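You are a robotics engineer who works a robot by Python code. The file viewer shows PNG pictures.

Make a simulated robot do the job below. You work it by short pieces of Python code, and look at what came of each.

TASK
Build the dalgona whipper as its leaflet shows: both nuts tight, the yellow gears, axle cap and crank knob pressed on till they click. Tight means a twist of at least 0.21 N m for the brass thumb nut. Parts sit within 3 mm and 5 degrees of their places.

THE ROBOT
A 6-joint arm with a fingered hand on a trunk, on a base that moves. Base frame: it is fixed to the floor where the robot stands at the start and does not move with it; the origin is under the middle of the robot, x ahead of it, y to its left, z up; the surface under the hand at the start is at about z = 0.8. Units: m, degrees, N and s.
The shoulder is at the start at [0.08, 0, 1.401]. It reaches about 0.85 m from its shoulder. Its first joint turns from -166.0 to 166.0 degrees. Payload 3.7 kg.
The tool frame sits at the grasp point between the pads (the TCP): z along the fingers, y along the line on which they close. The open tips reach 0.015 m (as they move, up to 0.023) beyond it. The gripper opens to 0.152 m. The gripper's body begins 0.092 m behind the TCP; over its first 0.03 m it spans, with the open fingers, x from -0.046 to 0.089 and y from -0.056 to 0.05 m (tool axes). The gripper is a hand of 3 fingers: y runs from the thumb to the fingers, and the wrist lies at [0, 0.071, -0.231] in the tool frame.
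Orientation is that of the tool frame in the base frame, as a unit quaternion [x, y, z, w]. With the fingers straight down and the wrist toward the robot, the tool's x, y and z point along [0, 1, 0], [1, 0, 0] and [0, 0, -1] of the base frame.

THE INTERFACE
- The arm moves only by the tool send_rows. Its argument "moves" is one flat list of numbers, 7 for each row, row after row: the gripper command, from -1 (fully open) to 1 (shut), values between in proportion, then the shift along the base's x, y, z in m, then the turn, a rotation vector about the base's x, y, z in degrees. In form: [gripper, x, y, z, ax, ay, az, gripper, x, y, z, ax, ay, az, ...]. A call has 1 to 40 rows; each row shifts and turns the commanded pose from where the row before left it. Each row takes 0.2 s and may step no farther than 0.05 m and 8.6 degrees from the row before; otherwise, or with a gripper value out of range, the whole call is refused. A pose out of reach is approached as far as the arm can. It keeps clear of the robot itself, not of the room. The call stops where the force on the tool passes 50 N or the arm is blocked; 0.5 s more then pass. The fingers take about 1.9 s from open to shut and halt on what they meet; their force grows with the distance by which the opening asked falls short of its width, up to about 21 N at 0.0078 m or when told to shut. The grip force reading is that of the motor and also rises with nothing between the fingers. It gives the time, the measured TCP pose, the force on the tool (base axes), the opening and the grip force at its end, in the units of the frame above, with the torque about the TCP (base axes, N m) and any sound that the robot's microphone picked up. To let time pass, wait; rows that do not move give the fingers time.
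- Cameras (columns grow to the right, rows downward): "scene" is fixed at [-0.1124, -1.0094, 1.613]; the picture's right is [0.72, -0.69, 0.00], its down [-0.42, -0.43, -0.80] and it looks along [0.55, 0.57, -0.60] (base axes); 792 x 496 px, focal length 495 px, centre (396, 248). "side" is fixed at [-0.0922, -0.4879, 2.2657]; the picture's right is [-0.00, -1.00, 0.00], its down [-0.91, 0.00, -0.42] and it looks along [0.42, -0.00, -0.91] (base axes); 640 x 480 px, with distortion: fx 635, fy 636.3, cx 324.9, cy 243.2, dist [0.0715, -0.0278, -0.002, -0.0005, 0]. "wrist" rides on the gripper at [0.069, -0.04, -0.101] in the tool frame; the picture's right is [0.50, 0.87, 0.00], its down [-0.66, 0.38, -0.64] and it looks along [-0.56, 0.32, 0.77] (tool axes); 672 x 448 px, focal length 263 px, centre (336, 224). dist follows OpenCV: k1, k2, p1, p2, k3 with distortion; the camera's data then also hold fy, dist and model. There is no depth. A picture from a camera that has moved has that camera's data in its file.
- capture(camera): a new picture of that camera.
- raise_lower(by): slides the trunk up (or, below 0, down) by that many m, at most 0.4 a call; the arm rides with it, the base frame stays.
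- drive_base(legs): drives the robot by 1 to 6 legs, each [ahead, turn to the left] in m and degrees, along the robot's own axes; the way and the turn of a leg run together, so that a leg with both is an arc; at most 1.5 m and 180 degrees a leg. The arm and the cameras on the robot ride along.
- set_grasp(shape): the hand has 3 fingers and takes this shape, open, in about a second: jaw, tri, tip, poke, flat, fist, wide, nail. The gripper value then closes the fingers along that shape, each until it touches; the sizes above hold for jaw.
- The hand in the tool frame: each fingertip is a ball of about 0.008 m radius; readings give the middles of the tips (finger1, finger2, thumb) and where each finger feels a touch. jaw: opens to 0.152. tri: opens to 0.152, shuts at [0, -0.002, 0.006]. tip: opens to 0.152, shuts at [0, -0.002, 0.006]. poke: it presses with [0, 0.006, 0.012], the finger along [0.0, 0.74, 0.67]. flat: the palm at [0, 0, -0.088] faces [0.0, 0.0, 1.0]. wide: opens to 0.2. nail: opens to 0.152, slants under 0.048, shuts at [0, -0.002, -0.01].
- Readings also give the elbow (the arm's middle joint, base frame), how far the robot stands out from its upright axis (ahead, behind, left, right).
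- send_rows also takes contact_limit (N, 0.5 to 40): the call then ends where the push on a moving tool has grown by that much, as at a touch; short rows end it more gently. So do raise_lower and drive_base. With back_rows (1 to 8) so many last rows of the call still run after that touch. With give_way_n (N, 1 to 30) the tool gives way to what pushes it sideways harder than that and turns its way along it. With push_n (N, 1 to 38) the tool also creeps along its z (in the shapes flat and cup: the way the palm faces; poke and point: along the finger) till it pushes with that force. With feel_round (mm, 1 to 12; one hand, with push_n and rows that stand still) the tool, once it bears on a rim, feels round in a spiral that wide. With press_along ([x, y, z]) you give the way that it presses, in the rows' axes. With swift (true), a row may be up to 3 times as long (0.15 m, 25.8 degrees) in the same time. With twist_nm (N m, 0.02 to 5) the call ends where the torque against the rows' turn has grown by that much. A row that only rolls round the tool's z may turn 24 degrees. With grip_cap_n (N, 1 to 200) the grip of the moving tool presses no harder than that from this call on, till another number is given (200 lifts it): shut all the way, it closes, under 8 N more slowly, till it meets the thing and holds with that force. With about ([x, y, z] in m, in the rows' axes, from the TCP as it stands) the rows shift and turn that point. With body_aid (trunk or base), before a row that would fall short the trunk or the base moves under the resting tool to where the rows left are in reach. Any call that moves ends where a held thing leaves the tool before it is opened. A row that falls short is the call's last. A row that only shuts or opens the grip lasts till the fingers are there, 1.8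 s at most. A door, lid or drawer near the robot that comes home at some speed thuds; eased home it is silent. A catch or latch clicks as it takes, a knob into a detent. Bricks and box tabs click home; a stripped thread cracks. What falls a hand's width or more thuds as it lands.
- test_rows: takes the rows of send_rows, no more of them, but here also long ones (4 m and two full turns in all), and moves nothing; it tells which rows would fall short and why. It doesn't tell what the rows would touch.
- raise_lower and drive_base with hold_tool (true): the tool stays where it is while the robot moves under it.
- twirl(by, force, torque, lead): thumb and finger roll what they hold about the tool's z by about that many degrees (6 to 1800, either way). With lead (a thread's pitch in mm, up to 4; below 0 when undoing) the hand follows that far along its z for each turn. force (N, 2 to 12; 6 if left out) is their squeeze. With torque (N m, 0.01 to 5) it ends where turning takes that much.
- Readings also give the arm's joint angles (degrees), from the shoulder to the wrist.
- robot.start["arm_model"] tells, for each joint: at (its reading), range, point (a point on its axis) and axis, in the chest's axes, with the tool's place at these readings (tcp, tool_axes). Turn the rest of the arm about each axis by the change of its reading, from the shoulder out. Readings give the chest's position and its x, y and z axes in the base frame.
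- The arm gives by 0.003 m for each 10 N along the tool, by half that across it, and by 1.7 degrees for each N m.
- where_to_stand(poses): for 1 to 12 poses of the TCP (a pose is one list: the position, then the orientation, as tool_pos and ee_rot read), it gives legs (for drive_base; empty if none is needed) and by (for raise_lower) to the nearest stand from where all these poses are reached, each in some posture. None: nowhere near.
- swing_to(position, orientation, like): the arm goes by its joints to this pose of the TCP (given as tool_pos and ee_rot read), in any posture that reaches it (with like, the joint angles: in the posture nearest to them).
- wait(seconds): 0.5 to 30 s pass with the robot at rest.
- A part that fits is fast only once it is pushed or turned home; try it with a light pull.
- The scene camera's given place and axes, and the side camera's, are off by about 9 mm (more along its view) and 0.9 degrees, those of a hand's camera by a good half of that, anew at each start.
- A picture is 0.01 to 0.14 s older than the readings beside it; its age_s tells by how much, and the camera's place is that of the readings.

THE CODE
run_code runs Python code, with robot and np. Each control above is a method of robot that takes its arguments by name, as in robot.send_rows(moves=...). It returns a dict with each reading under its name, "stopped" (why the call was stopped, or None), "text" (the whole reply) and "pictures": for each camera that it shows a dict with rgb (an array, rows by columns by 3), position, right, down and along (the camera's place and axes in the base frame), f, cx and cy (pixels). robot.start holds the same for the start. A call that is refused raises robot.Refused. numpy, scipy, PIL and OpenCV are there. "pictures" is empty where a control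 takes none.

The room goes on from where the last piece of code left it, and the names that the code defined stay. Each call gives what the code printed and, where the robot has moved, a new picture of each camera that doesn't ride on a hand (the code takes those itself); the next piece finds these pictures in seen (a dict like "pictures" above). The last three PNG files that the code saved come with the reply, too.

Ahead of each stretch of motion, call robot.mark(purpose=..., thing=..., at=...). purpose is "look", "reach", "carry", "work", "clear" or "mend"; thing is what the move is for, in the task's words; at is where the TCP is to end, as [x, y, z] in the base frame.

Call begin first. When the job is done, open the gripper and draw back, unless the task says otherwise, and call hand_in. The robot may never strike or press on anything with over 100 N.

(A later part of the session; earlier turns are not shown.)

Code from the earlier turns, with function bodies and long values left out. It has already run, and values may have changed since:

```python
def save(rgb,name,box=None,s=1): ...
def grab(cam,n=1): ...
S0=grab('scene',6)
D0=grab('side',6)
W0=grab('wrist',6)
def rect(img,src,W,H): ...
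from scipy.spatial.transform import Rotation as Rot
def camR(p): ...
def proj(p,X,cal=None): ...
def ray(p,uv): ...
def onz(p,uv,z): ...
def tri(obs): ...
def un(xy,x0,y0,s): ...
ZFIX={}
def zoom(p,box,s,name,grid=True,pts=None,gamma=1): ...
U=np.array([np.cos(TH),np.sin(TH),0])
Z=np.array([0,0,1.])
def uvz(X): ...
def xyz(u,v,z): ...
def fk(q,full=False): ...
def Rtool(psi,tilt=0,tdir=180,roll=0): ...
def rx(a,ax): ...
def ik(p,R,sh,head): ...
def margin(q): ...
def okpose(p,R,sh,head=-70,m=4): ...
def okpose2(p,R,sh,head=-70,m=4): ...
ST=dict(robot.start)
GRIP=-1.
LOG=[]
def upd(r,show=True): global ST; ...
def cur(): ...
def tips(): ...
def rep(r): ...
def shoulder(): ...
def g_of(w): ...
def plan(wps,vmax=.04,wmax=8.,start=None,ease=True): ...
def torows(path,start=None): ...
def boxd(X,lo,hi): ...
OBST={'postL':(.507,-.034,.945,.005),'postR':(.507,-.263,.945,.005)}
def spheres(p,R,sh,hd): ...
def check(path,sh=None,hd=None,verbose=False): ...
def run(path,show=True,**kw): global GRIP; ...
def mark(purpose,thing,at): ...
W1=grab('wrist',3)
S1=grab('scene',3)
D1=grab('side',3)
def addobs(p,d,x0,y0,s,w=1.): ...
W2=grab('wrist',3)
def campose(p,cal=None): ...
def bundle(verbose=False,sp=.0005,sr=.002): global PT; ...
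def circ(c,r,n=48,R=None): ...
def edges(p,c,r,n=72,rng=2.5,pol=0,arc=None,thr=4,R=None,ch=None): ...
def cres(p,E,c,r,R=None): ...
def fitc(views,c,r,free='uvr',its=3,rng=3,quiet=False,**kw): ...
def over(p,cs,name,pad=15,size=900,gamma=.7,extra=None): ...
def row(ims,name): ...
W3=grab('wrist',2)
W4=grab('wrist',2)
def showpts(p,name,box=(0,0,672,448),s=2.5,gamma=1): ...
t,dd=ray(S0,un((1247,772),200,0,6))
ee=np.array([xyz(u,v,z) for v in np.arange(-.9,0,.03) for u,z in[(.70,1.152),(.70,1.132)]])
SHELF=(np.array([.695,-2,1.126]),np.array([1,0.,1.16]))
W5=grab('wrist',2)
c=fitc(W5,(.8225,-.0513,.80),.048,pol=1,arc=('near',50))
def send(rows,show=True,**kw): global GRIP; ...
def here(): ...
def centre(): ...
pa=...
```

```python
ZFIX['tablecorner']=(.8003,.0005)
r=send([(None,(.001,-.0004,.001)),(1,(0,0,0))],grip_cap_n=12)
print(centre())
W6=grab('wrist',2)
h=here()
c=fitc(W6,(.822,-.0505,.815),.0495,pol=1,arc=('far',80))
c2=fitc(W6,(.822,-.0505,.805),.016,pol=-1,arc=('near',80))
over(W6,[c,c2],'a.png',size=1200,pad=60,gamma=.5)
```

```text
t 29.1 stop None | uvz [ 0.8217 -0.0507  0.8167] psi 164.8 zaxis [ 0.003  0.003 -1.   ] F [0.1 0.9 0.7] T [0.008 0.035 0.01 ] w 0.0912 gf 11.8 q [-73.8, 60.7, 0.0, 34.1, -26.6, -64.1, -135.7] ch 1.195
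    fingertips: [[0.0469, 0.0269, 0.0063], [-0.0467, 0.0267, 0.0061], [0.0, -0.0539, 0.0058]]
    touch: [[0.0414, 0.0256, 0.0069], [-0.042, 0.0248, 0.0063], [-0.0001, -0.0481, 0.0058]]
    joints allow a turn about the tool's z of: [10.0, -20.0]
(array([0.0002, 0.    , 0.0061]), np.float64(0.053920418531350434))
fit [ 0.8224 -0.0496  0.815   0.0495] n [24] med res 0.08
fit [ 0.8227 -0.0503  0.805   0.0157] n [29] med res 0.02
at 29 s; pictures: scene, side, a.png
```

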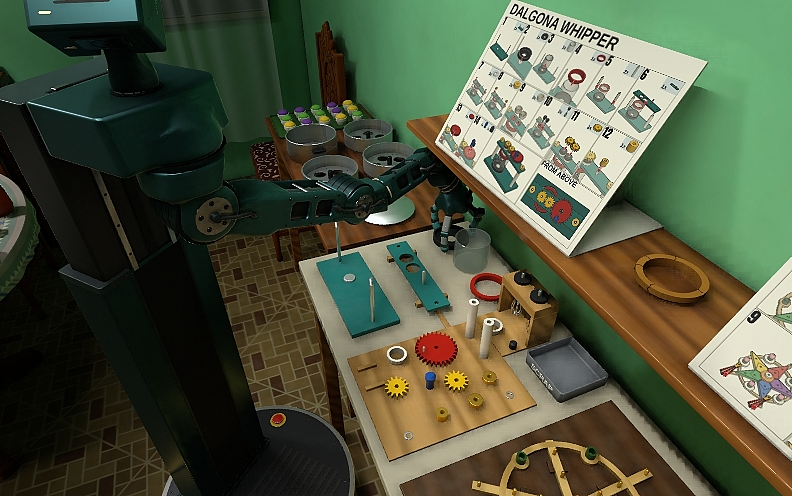

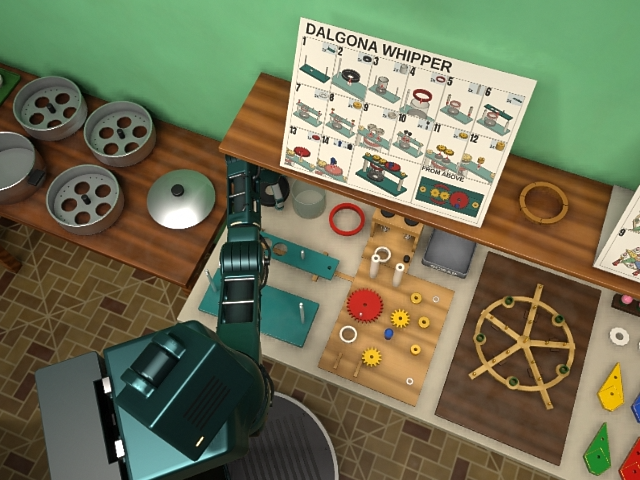

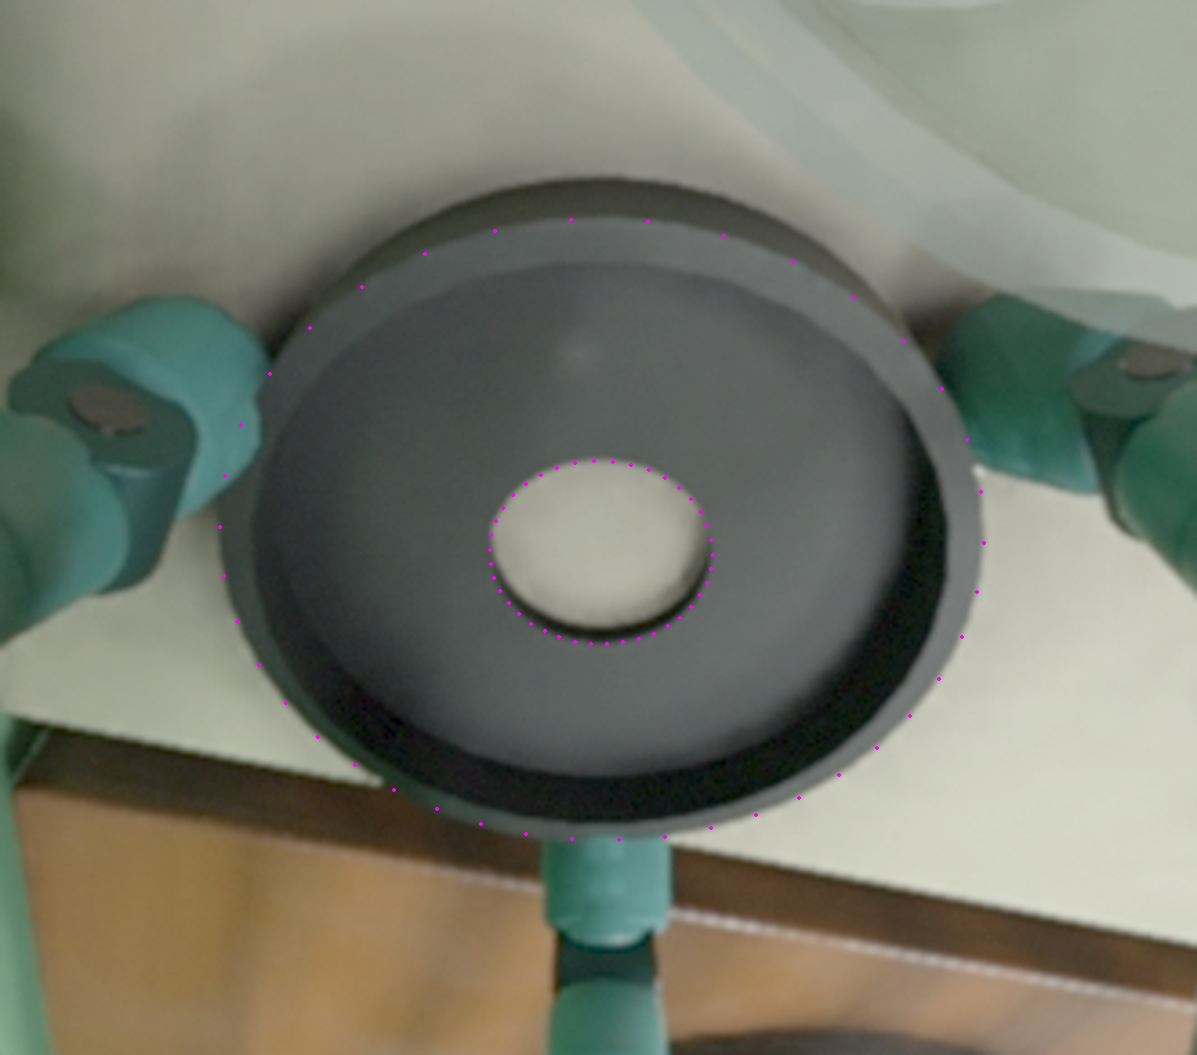

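```python
p,R=cur(); print(R.T@(W6['position']-p), (R.T@camR(W6)).round(4))
print(robot.capture(camera='wrist')['text'])
for w,r in[(W0,robot.start),(W1,LOG[0]),(W2,LOG[1]),(W3,LOG[2]),(W4,LOG[3]),(W5,LOG[4])]:
    R_=Rot.from_quat(r['ee_rot']).as_matrix(); print(R_.T@(w['position']-np.array(r['tool_pos'])),Rot.from_matrix((R.T@camR(W6)).T@R_.T@camR(w)).as_rotvec()*1000)
print(r['tool_pos'],r['ee_rot'])
OBST['cup']=(.82,-.16,.88,.045)
pa=plan([((.815,-.052,.835),None),((.765,-.06,.845),None),((.70,-.075,.853),None),((.60,-.105,.858),Rtool(170)),((.51,-.1106,.846),Rtool(178))],vmax=.035)
check(pa,verbose=True)
```

```text
[ 0.0685 -0.0401 -0.0993] [[ 0.5013 -0.6617 -0.5575]
 [ 0.8653  0.3837  0.3226]
 [ 0.0004 -0.6442  0.7649]]
taken
[ 0.0675 -0.0393 -0.1007] [2.1421 2.0781 0.9165]
[ 0.0696 -0.0391 -0.0988] [-0.2983 -1.4597  1.4737]
[ 0.0688 -0.0398 -0.0998] [ 2.1617 -0.9111  1.0557]
[ 0.0694 -0.04   -0.0991] [ 1.4242 -1.7199 -0.0375]
[ 0.0691 -0.04   -0.1005] [ 2.3447 -1.2001  1.5327]
[ 0.0688 -0.0396 -0.1003] [1.1833 0.0087 0.0026]
[0.7524, -0.3363, 0.8376] [-0.456, 0.89, 0.001, -0.003]
[ 0.817 -0.052  0.833] [ -74.   59.    0.   42.  -26.  -69. -138.] [ 0.025  0.066  0.04  16.706]
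[ 0.786 -0.056  0.842] [ -75.   51.    0.   61.  -25.  -80. -143.] [ 0.015  0.075  0.048 29.452]
[ 0.753 -0.062  0.847] [ -76.   45.    0.   74.  -25.  -87. -145.] [ 0.012  0.08   0.058 26.971]
[ 0.721 -0.07   0.851] [ -77.   40.    0.   86.  -25.  -93. -147.] [ 0.024  0.077  0.052 21.777]
[ 0.689 -0.078  0.854] [ -77.   36.    0.   96.  -26.  -98. -149.] [ 0.048  0.058  0.054 16.696]
[ 0.657 -0.088  0.856] [ -78.   31.    0.  105.  -26. -103. -152.] [ 0.073  0.042  0.057 12.427]
[ 0.625 -0.098  0.858] [ -79.   27.    0.  114.  -26. -106. -155.] [0.098 0.031 0.067 8.563]
[ 0.592 -0.107  0.858] [ -80.   23.    0.  122.  -25. -110. -157.] [0.122 0.028 0.059 5.208]
[ 0.559 -0.111  0.855] [ -82.   19.    0.  129.  -25. -112. -159.] [0.149 0.034 0.039 2.912]
[ 0.526 -0.111  0.849] [ -84.   14.    0.  135.  -25. -113. -160.] [0.178 0.049 0.025 1.523]
[ 0.51  -0.111  0.846] [ -86.   12.    0.  138.  -26. -114. -160.] [0.193 0.059 0.021 1.122]
rows 11 min shelf,table,obst,margin [0.012 0.028 0.021 1.122] max dq [ 3.  8.  0. 19.  1. 10.  4.] end q [ -86.   12.    0.  138.  -26. -114. -160.]
at 29 s; pictures: none, as the robot has not moved
```

```python
S=grab('scene',3)
p,R=cur()
dirs=np.array([[.866,.5],[-.866,.5],[0,-1]])
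pp=np.array([p+R@np.array([d[0]*r_,d[1]*r_,z]) for d in dirs for r_,z in[(.04,-.092),(.075,-.045),(.054,.006)]])
row([zoom(S,(415,160,500,265),8,None,pts=proj(S,pp),gamma=.55),zoom(W6,(0,0,672,448),1.6,None,pts=proj(W6,pp),gamma=.6)],'a.png')
```

```text
at 29 s; pictures: a.png
```

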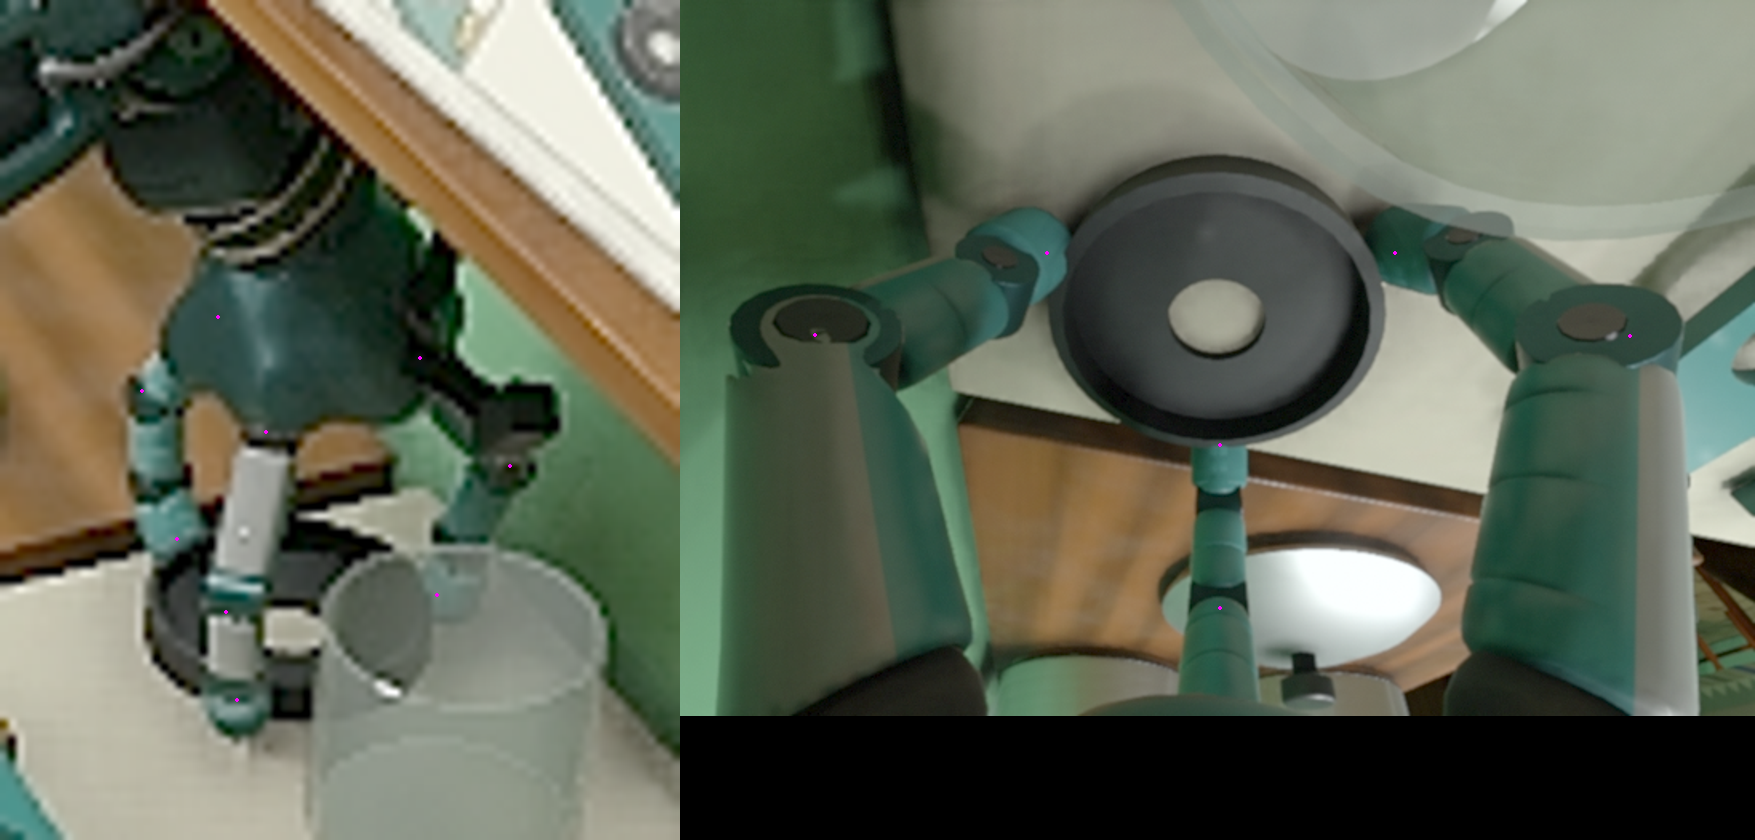

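```python
def fingers(p,R,rt):
    rk=np.interp(rt,[.008,.03,.054,.084],[.062,.071,.076,.073]); S=[]
    for d in dirs:
        k=np.array([[.04,-.092],[rk,-.043],[rt+(.0 if rt>.08 else .012),-.012],[rt,.006]])
        for i in range(3):
            for a in np.linspace(0,1,4):
                r_,z=k[i]*(1-a)+k[i+1]*a; S.append((p+R@np.array([d[0]*r_,d[1]*r_,z]),.0105 if i<2 else .009))
    return S
def dcyl(X,o): 
    a=np.hypot(X[:,0]-o[0],X[:,1]-o[1])-o[3]; b=X[:,2]-o[2]
    return np.hypot(np.maximum(a,0),np.maximum(b,0))+np.minimum(np.maximum(a,b),0)
def check(path,sh=None,hd=None,verbose=False,held=None,skip=()):
    s0,h0=shoulder(); sh=s0 if sh is None else sh; hd=h0 if hd is None else hd
    res=[];qs=[];worst={}
    for p,R,g in path:
        s,S=spheres(p,R,sh,hd)
        if s is None: print('unreach',uvz(p)); continue
        rt=max((1-g)/2*.076+.008, centre()[1] if g>.99 else 0)
        X=uvz(np.array([a for a,b in S])); rad=np.array([b for a,b in S])
        d2=(boxd(X,np.array([.41,-2,.7]),np.array([1,.03,.83]))-rad).min()
        S=S+fingers(p,R,rt)+([(p+R@np.array(a),b) for a,b in held] if held else [])
        X=uvz(np.array([a for a,b in S])); rad=np.array([b for a,b in S])
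        d1=(boxd(X,*SHELF)-rad).min()
        dd={k:((dcyl(X,o) if len(o)==4 else boxd(X,np.array(o[0]),np.array(o[1])))-rad).min() for k,o in OBST.items() if k not in skip}
        for k,v in dd.items(): worst[k]=min(worst.get(k,9),v)
        q=s[0]; res.append((d1,d2,min(dd.values()),margin(q))); qs.append(q)
        if verbose: print(uvz(p).round(3),q.round(0),np.round(res[-1],3),min(dd,key=dd.get))
    if not res: return
    qs=np.array(qs)
    print('rows',len(path),'min shelf,table,obst,margin',np.min(res,0).round(3),{k:round(float(v),3) for k,v in worst.items() if v<.02},'max dq',np.abs(np.diff(qs,axis=0)).max(0).round(0) if len(qs)>1 else '', 'end q',qs[-1].round(0))
OBST.update({'postL':(.51,-.0355,.942,.004),'postR':(.5095,-.2656,.942,.004),'axle':(.662,-.205,.862,.004),'tube1':(.6875,-.382,.908,.011),'tube2':(.685,-.442,.908,.011),'rack':((.778,-.46,.8),(.842,-.339,.916)),'knob':(.548,-.4645,.846,.011),'wall':((.912,-2,0),(1.2,1,2))})
pa=plan([((.815,-.052,.835),None),((.765,-.06,.845),None),((.70,-.085,.853),None),((.60,-.125,.858),Rtool(176)),((.535,-.128,.852),Rtool(185)),((.51,-.1106,.846),Rtool(187))],vmax=.035)
check(pa,verbose=True)
print(robot.test_rows(moves=torows(pa))['text'])
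```

```text
[ 0.817 -0.052  0.833] [ -74.   59.    0.   42.  -26.  -70. -139.] [ 0.024  0.066  0.012 17.046] wall
[ 0.784 -0.056  0.843] [ -75.   51.    0.   61.  -25.  -80. -143.] [ 0.015  0.076  0.036 29.434] cup
[ 0.751 -0.065  0.847] [ -75.   45.    0.   75.  -25.  -88. -145.] [ 0.012  0.08   0.02  26.541] cup
[ 0.719 -0.078  0.851] [ -76.   39.    0.   87.  -25.  -94. -148.] [ 0.025  0.074  0.015 21.216] cup
[ 0.687 -0.09   0.854] [ -76.   34.    0.   98.  -24.  -99. -151.] [ 0.05   0.054  0.027 16.369] cup
[ 0.655 -0.103  0.856] [ -76.   30.    0.  108.  -23. -103. -156.] [ 0.075  0.037  0.048 12.498] cup
[ 0.622 -0.116  0.858] [ -76.   25.    0.  117.  -21. -106. -160.] [0.1   0.027 0.068 8.948] postL
[ 0.59  -0.128  0.858] [ -75.   21.    0.  126.  -19. -109. -164.] [0.125 0.026 0.037 5.859] postL
[ 0.555 -0.131  0.855] [ -77.   16.    0.  133.  -17. -111. -167.] [0.153 0.036 0.017 3.673] postL
[ 0.523 -0.122  0.849] [ -81.   12.    0.  138.  -17. -112. -167.] [0.181 0.052 0.026 2.678] postL
[ 0.51  -0.111  0.846] [ -84.   11.    0.  139.  -18. -112. -166.] [0.193 0.06  0.022 2.77 ] postL
rows 11 min shelf,table,obst,margin [0.012 0.026 0.012 2.678] {'postL': 0.017, 'cup': 0.015, 'wall': 0.012} max dq [ 4.  8.  0. 19.  2. 11.  5.] end q [ -84.   11.    0.  139.  -18. -112. -166.]
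every row is in reach
fingertips at the last pose, as now bent (base frame): [[0.402, -0.321, 0.839], [0.424, -0.23, 0.84], [0.492, -0.294, 0.84]]
at 29 s; pictures: scene, side
```

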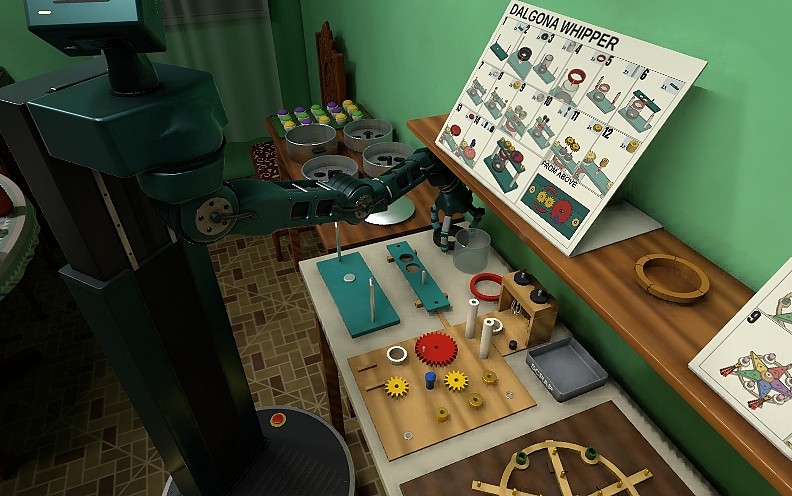

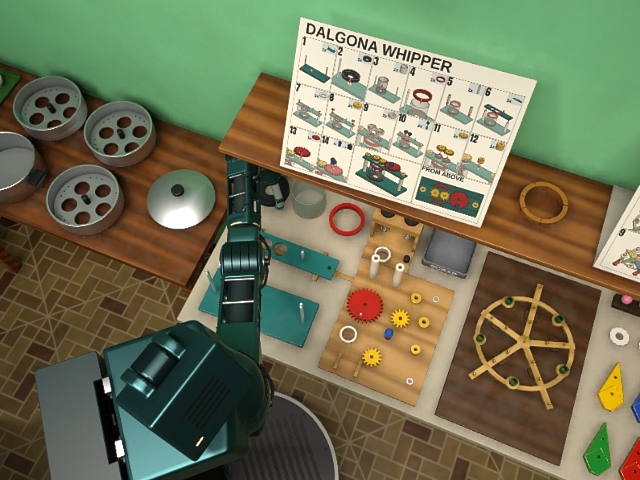

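```python
mark('carry','black cup seat',(.51,-.1106,.831))
run(pa)
W7=grab('wrist',2)
h=here()
c2=fitc(W7,(h[0],h[1],h[2]-.0117),.0157,pol=0,arc=('near',80))
showpts(W7,'a.png',gamma=.7)
```

```text
t 31.8 stop None | uvz [ 0.509  -0.1126  0.8451] psi -172.6 zaxis [ 0.005  0.001 -1.   ] F [-0.   0.1 -1.4] T [-0.039  0.018  0.01 ] w 0.0912 gf 11.2 q [-84.1, 10.6, 0.0, 139.1, -18.2, -111.5, -165.9] ch 1.195
    fingertips: [[0.0469, 0.0269, 0.0063], [-0.0467, 0.0267, 0.0061], [0.0, -0.0539, 0.0058]]
    touch: [[0.0417, 0.0244, 0.0056], [-0.0419, 0.0247, 0.0067], [-0.0004, -0.0488, 0.0053]]
    joints allow a turn about the tool's z of: [10.0, -10.0]
fit [ 0.5111 -0.1114  0.8334  0.015 ] n [29] med res 0.16
at 32 s; pictures: scene, side, a.png
```

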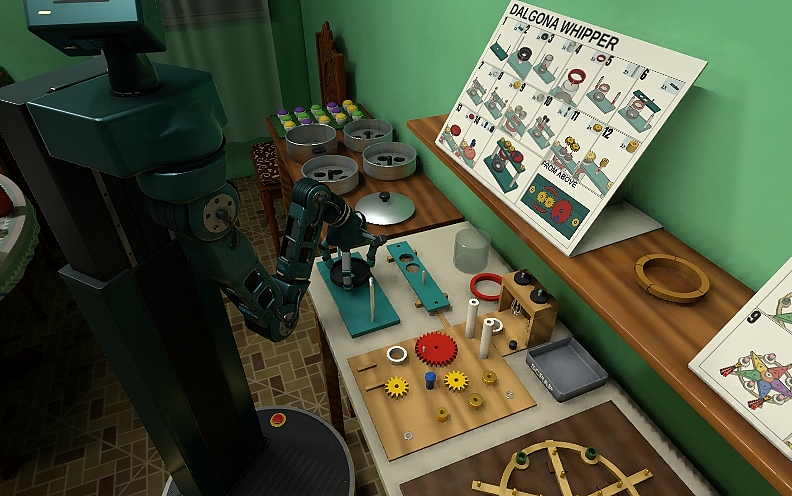

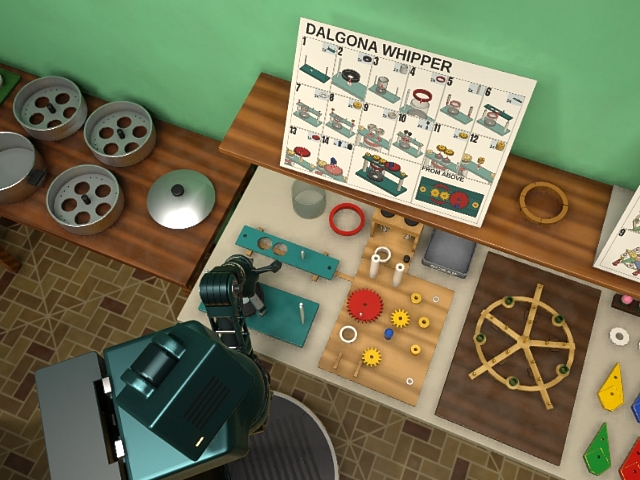

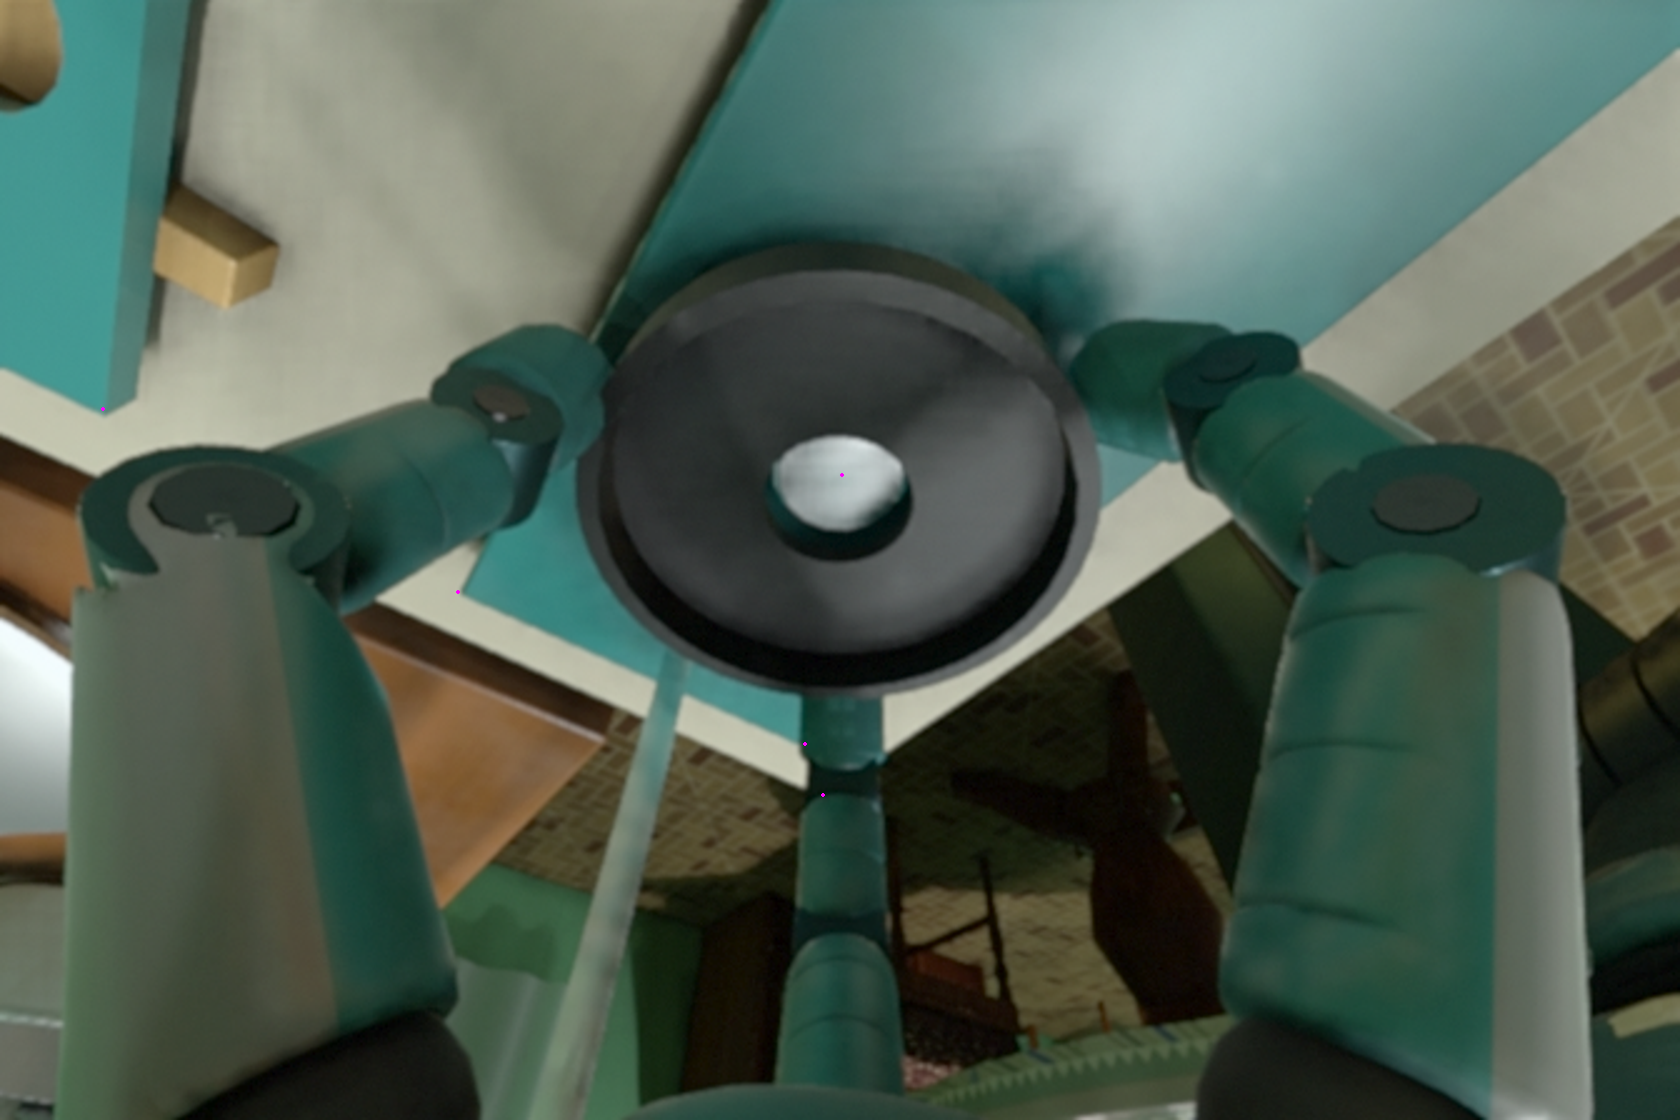

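```python
s40,c40=np.sin(np.radians(40)),np.cos(np.radians(40))
NOM_R=np.array([[.5,.8660254,0],[-.8660254*c40,.5*c40,-s40],[-.8660254*s40,.5*s40,c40]]).T; NOM_t=np.array([.0689,-.0398,-.1000])
def fuse(w,r=None):
    r=r or ST
    p1=np.array(r['tool_pos']);R1=Rot.from_quat(r['ee_rot']).as_matrix()
    R2=camR(w)@NOM_R.T; R=Rot.from_matrix([R1,R2]).mean().as_matrix(); p2=w['position']-R2@NOM_t
    w['raw']=(p1,R1,p2,R2)
    p=(p1+p2)/2; w['tool']=(p,R); Rc=R@NOM_R
    w['position']=p+R@NOM_t; w['right'],w['down'],w['along']=Rc.T
    return w
for w,r in[(W0,robot.start),(W1,LOG[0]),(W2,LOG[1]),(W3,LOG[2]),(W4,LOG[3]),(W5,LOG[4]),(W6,LOG[6]),(W7,LOG[7])]:
    fuse(w,r); print((w['raw'][2]-w['raw'][0])*1000)
def wrist(n=2): return fuse(grab('wrist',n))
def intool(w,X):
    p,R=w['tool']; return (xyz(*X[:3])-p)@R
addobs(W7,{'br_nl':(103,414),'b_fl':(461,595)},0,0,2.5,.7)
bundle()
print(uvz(PT['boss']))
zb=PT['boss'][2]; h=uvz(W7['tool'][0]); print(h)
cb=fitc(W7,(.51,-.111,zb),.0138,free='uv',pol=-1,arc=('far',75),rng=4)
cr=fitc(W7,(h[0],h[1],h[2]-.0015),.0495,free='uvr',pol=1,arc=('far',80)); print(intool(W7,cr))
cr=fitc(W7,(h[0],h[1],h[2]-.0015),.0495,free='uvr',pol=0); print(intool(W7,cr))
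cr2=fitc(W7,(h[0],h[1],h[2]-.0165),.0495,free='uv',pol=0,arc=('near',45)); print(intool(W7,cr2))
ch_=fitc(W7,(h[0],h[1],h[2]-.0117),.0157,pol=0); print(intool(W7,ch_))
over(W7,[cb,cr,cr2,ch_],'a.png',size=1300)
h=uvz(W6['tool'][0])
cr=fitc(W6,(h[0],h[1],h[2]-.0015),.0495,free='uvr',pol=0); print(intool(W6,cr))
cr=fitc(W6,(h[0],h[1],.8003),.0495,free='uvr',pol=1,arc=('near',45)); print(intool(W6,cr))
```

```text
[ 0.8042 -1.2093  0.6599]
[-0.8084  0.3204 -1.0419]
[ 0.111   0.0252 -0.2619]
[ 0.0497 -0.5591 -0.8347]
[ 0.1496 -0.3518  0.4741]
[-0.1534  0.2447  0.3258]
[ 0.4397  0.3398 -0.5834]
[ 1.1647  1.6101 -1.108 ]
wrist [ 0.7333  1.0118  1.4711  2.6943 -5.9422 -0.1466] sd [0.6499 0.8837 0.8703 1.9348 2.6539 3.008 ] old [ 1.1612 -1.1818  0.423  -0.3718  0.0753 -0.0891]
  view 0 [-0.1 -0.1  0.  -1.2  0.8  0.8]
  view 1 [ 0.1  0.1  0.1 -0.3 -0.4 -0.9]
  view 2 [-0.4  0.4 -0.2  0.7  0.6 -0.3]
  view 3 [-0.3 -0.4 -0.  -1.4  0.6  0. ]
  view 4 [ 0.3  0.1  0.4  0.1 -0.7  0.3]
  view 5 [ 0.3  0.  -0.3 -0.1  0.6 -0.4]
[ 0.5088 -0.1105  0.821 ]
[ 0.5092 -0.1116  0.8445]
fit [ 0.5086 -0.1102  0.821   0.0138] n [25] med res 0.08
fit [ 0.5097 -0.1111  0.843   0.0497] n [28] med res 0.09
[-0.0005 -0.0005  0.0015]
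fit [ 0.5094 -0.1107  0.843   0.0495] n [63] med res 0.20
[-0.0009 -0.0003  0.0015]
fit [ 0.5098 -0.1109  0.828   0.0495] n [12] med res 0.10
[-0.0007 -0.0006  0.0165]
fit [ 0.5101 -0.1113  0.8328  0.0156] n [59] med res 0.11
[-0.0002 -0.0008  0.0117]
fit [ 0.8218 -0.0495  0.8149  0.0498] n [59] med res 0.13
[-0.0009  0.0003  0.0015]
fit [ 0.822  -0.0496  0.8003  0.0497] n [17] med res 0.09
[-0.0008  0.0001  0.0161]
at 32 s; pictures: a.png
```

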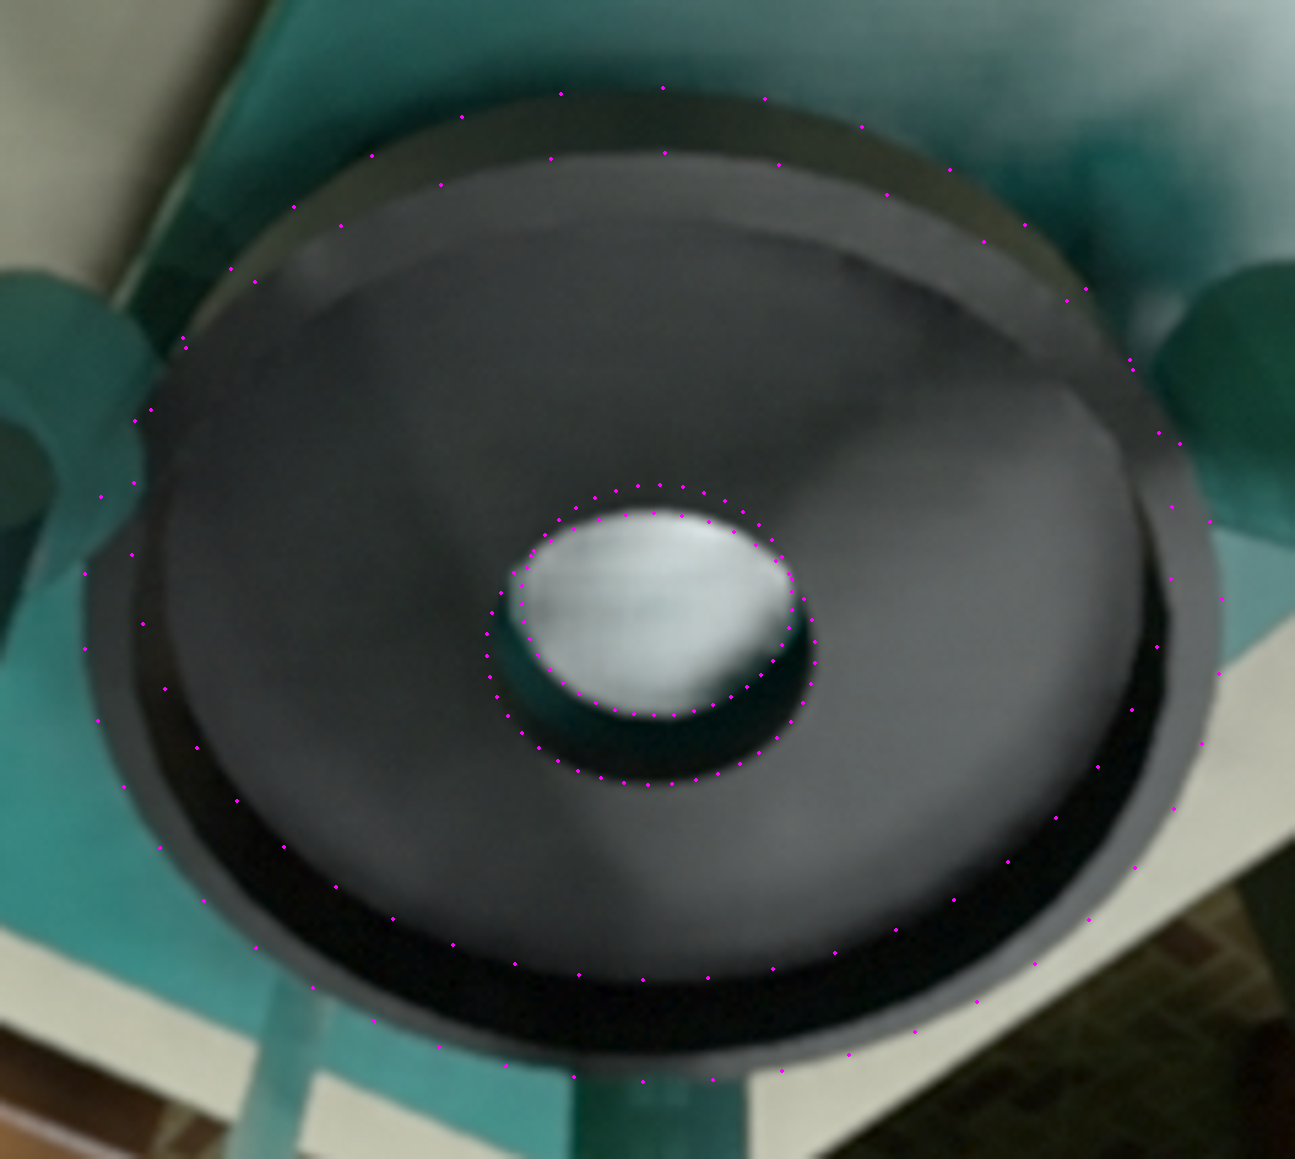

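```python
r=send([(None,(-.001,.0007,-.004))]+[(None,(0,0,-.003))]*4,contact_limit=3)
W8=wrist(); showpts(W8,'a.png',(200,60,480,320),4,gamma=.6)
```

```text
t 33.5 stop stopped in row 5: the force on the tool changed by as much as was asked; the commanded pose now lies on the row's line, as far along as the tool got | uvz [ 0.5082 -0.1087  0.8333] psi -172.6 zaxis [ 0.002  0.003 -1.   ] F [1.2 0.9 0.6] T [ 0.049  0.04  -0.04 ] w 0.0913 gf 11.9 q [-84.4, 8.6, 0.0, 137.8, -17.8, -108.4, -164.4] ch 1.195
    fingertips: [[0.0469, 0.0269, 0.0063], [-0.0467, 0.0267, 0.0061], [0.0, -0.0539, 0.0058]]
    touch: [[0.0432, 0.0256, 0.0064], [-0.042, 0.0245, 0.006], [0.0004, -0.0485, 0.0064]]
    joints allow a turn about the tool's z of: [20.0, -10.0]
    stopped in row 5: the force on the tool changed by as much as was asked; the commanded pose now lies on the row's line, as far along as the tool got
at 34 s; pictures: scene, side, a.png
```

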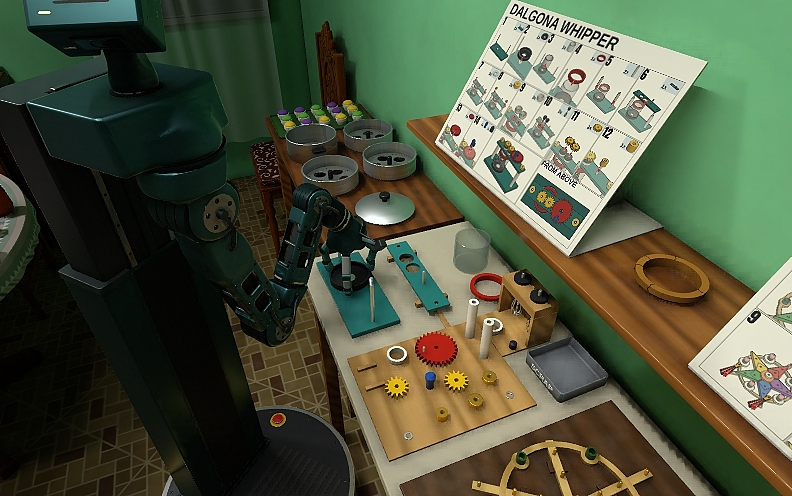

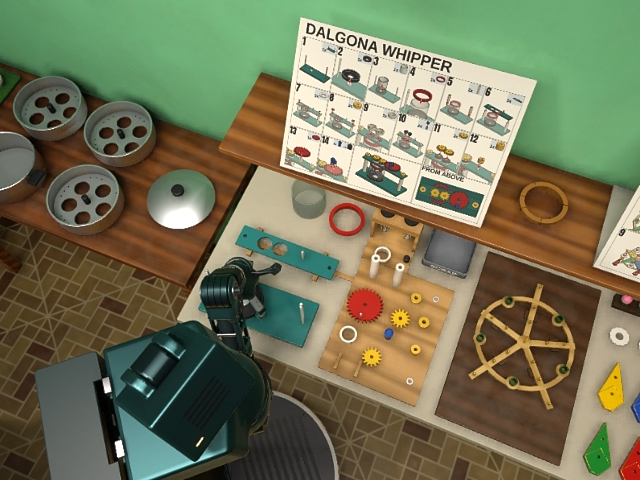

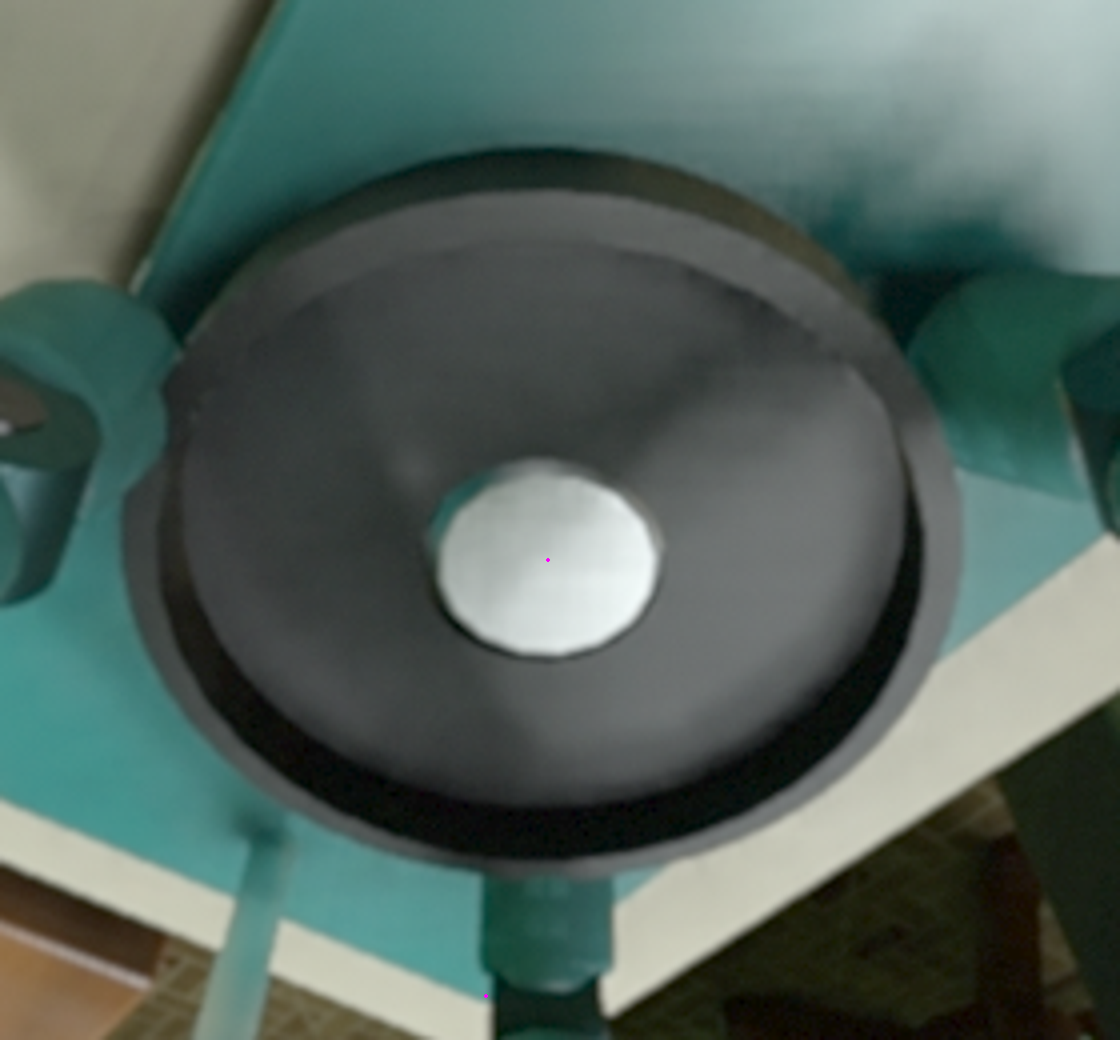

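```python
print(ST['text'][-200:])
fb=fitc(W8,(.5085,-.110,.821),.0138,free='uv',pol=-1); fr=fitc(W8,(.5085,-.110,.8315),.0495,free='uv',pol=0)
SEAT_OFF=fr[:2]-fb[:2]; print(SEAT_OFF)
cp=fitc([W0,W2,S1,D1],(.82,-.16,.88),.0445,free='uvzr',pol=0,rng=2,thr=1.5)
cp2=fitc([W0,W2,S1,D1],(.82,-.16,.8003),.042,free='uvr',pol=1,rng=2,thr=1.5,arc=('near',70))
sh,hd=shoulder()
OBST['bridge']=((.632,-.292,.8),(.70,-.03,.823))
for dz in(.09,.105):
    st=(xyz(.508,-.11,.833+dz),Rtool(187))
    pa=plan([((.56,-.13,.92),Rtool(178)),((.66,-.15,.895),Rtool(168,18),g_of(.13)),((.74,-.16,.88),Rtool(165,26)),((.815,-.16,.877),Rtool(165,26)),((.82,-.16,.858),Rtool(163,14)),((.82,-.16,.842),Rtool(162))],start=st,vmax=.035,wmax=6)
    GR=GRIP; check(pa,sh+dz*Z,hd,True)
```

```text
.0], [0.9425, 0.3342, 0.0001], [-0.0001, 0.0, 1.0]]
stopped in row 5: the force on the tool changed by as much as was asked; the commanded pose now lies on the row's line, as far along as the tool got
fit [ 0.5078 -0.1092  0.821   0.0138] n [72] med res 0.19
fit [ 0.5084 -0.1088  0.8315  0.0495] n [64] med res 0.15
[0.0006 0.0004]
fit [ 0.8186 -0.1609  0.8802  0.0442] n [62, 34, 69, 60] med res 0.31
fit [ 0.8198 -0.1613  0.8003  0.0427] n [28, 14, 28, 28] med res 0.33
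[ 0.524 -0.117  0.923] [ -82.   10.    0.  135.  -18. -108. -164.] [0.132 0.114 0.02  6.555] postL
[ 0.556 -0.129  0.92 ] [ -78.   13.    0.  130.  -19. -106. -162.] [0.114 0.108 0.019 8.615] postL
[ 0.586 -0.137  0.916] [ -76.   13.    0.  127.  -21.  -99. -160.] [ 0.1    0.107  0.046 11.734] postL
[ 0.614 -0.142  0.908] [ -75.   12.    0.  124.  -23.  -91. -157.] [ 0.093  0.108  0.062 14.969] axle
[ 0.643 -0.147  0.899] [ -74.   11.    0.  120.  -26.  -82. -153.] [ 0.089  0.109  0.048 19.239] axle
[ 0.674 -0.152  0.892] [ -73.   12.    0.  115.  -28.  -74. -149.] [ 0.084  0.107  0.02  23.245] axle
[ 0.708 -0.157  0.884] [ -71.   14.    0.  108.  -30.  -66. -146.] [ 0.081  0.104 -0.008 26.357] axle
[ 0.742 -0.16   0.88 ] [ -69.   16.    0.  101.  -32.  -59. -142.] [ 0.076  0.101  0.012 29.954] axle
[ 0.777 -0.161  0.879] [ -68.   22.    0.   93.  -31.  -56. -142.] [ 0.063  0.1    0.015 30.44 ] cup
[ 0.812 -0.16   0.878] [ -66.   27.    0.   83.  -31.  -52. -140.] [ 0.047  0.099  0.019 31.75 ] cup
[ 0.818 -0.16   0.87 ] [ -66.   32.    0.   77.  -29.  -55. -141.] [ 0.03   0.096  0.011 30.547] wall
[ 0.82  -0.16   0.859] [ -65.   36.    0.   70.  -27.  -58. -142.] [ 0.023  0.088  0.006 29.957] wall
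[ 0.82  -0.16   0.852] [ -64.   40.    0.   62.  -25.  -60. -143.] [ 0.019  0.083  0.003 29.036] wall
[ 0.82  -0.16   0.845] [ -64.   46.    0.   51.  -23.  -61. -143.] [ 0.014  0.078  0.001 26.423] wall
[ 0.82  -0.16   0.842] [ -64.   49.    0.   45.  -23.  -60. -143.] [ 0.011  0.075  0.001 19.64 ] wall
rows 15 min shelf,table,obst,margin [ 0.011  0.075 -0.008  6.555] {'postL': 0.019, 'cup': 0.015, 'axle': -0.008, 'wall': 0.001, 'bridge': 0.02} max dq [ 4.  6.  0. 10.  3.  9.  4.] end q [ -64.   49.    0.   45.  -23.  -60. -143.]
[ 0.523 -0.117  0.932] [ -82.   10.    0.  135.  -18. -107. -164.] [0.127 0.127 0.022 7.732] postL
[ 0.554 -0.128  0.922] [ -78.   11.    0.  129.  -19. -104. -161.] [ 0.115  0.123  0.019 10.547] postL
[ 0.584 -0.136  0.913] [ -76.   11.    0.  126.  -20.  -96. -159.] [ 0.103  0.122  0.044 13.011] postL
[ 0.612 -0.142  0.906] [ -75.   10.    0.  122.  -23.  -88. -156.] [ 0.095  0.123  0.061 16.267] axle
[ 0.641 -0.147  0.899] [ -74.   10.    0.  118.  -26.  -79. -152.] [ 0.09   0.123  0.05  20.485] axle
[ 0.673 -0.152  0.892] [ -73.   11.    0.  113.  -29.  -71. -147.] [ 0.084  0.119  0.022 24.691] axle
[ 0.707 -0.157  0.885] [ -71.   13.    0.  106.  -30.  -64. -144.] [ 0.081  0.109 -0.008 27.908] axle
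[ 0.741 -0.16   0.88 ] [ -69.   15.    0.   99.  -33.  -57. -140.] [ 0.077  0.101  0.011 31.845] axle
[ 0.776 -0.161  0.879] [ -68.   21.    0.   91.  -32.  -54. -140.] [ 0.063  0.1    0.015 32.322] cup
[ 0.811 -0.16   0.878] [ -66.   26.    0.   81.  -33.  -50. -138.] [ 0.047  0.099  0.019 33.719] cup
[ 0.818 -0.16   0.87 ] [ -66.   31.    0.   75.  -30.  -52. -140.] [ 0.03   0.096  0.011 32.37 ] wall
[ 0.82  -0.16   0.859] [ -65.   35.    0.   67.  -28.  -55. -140.] [ 0.023  0.088  0.006 31.623] wall
[ 0.82  -0.16   0.852] [ -64.   40.    0.   59.  -26.  -57. -141.] [ 0.019  0.083  0.003 30.599] wall
[ 0.82  -0.16   0.845] [ -64.   46.    0.   48.  -24.  -58. -142.] [ 0.012  0.078  0.001 22.903] wall
[ 0.82  -0.16   0.842] [ -64.   50.    0.   40.  -24.  -57. -141.] [ 0.008  0.075  0.001 15.328] wall
rows 15 min shelf,table,obst,margin [ 0.008  0.075 -0.008  7.732] {'postL': 0.019, 'cup': 0.015, 'axle': -0.008, 'wall': 0.001, 'bridge': 0.02} max dq [ 4.  6.  0. 11.  3.  8.  4.] end q [ -64.   50.    0.   40.  -24.  -57. -141.]
at 34 s; pictures: none, as the robot has not moved
```

```python
del OBST['bridge']; OBST['bridge']=((.632,-.292,.8),(.70,-.03,.823))
mark('clear','black cup seat',(.508,-.11,.925))
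send([(g_of(.112),(0,0,0))])
upd(robot.raise_lower(by=.092))
CUP=np.array([.8192,-.161])
pa=plan([((.56,-.13,.925),Rtool(178)),((.66,-.145,.912),Rtool(165,18),g_of(.122)),((.74,-.155,.897),Rtool(155,26)),((.812,-.161,.879),Rtool(153,26))],vmax=.035,wmax=6)
pb=plan([((.819,-.161,.858),Rtool(152,14)),((.8185,-.161,.841),Rtool(152))],vmax=.02,wmax=6,start=pa[-1][:2])
pb=[(a,b,pa[-1][2]) for a,b,c in pb]
check(pa);check(pb)
W9=wrist(); showpts(W9,'a.png')
```

```text
t 34.9 stop None | uvz [ 0.5083 -0.1087  0.8329] psi -172.6 zaxis [ 0.003  0.001 -1.   ] F [ 0.4 -0.2 -0.6] T [-0.007  0.019  0.02 ] w 0.1113 gf 0.1 q [-84.5, 8.6, 0.0, 137.7, -18.0, -108.3, -164.5] ch 1.195
    mean force: [-0.08, 0.17, 0.58]
    fingertips: [[0.0564, 0.0325, 0.0061], [-0.0547, 0.0317, 0.0055], [-0.0002, -0.0637, 0.0071]]
    joints allow a turn about the tool's z of: [20.0, -10.0]
t 36.6 stop None | uvz [ 0.5084 -0.1092  0.923 ] psi -172.6 zaxis [ 0.003  0.001 -1.   ] F [-0.1  0.5  0.1] T [ 0.014 -0.037  0.02 ] w 0.1117 gf 0.0 q [-84.5, 8.5, 0.0, 137.5, -18.0, -108.2, -164.4] ch 1.287
    fingertips: [[0.0564, 0.0325, 0.0061], [-0.0547, 0.0317, 0.0055], [-0.0002, -0.0637, 0.0071]]
rows 11 min shelf,table,obst,margin [0.041 0.1   0.008 6.769] {'postL': 0.013, 'cup': 0.014, 'axle': 0.008} max dq [ 4.  5.  0. 10.  4.  7.  7.] end q [ -68.   29.    0.   81.  -39.  -58. -126.]
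rows 6 min shelf,table,obst,margin [ 0.009  0.074  0.011 15.36 ] {'cup': 0.012, 'wall': 0.011} max dq [ 1.  5.  0. 10.  2.  2.  1.] end q [ -64.   51.    0.   40.  -29.  -63. -131.]
at 37 s; pictures: scene, side, a.png
```

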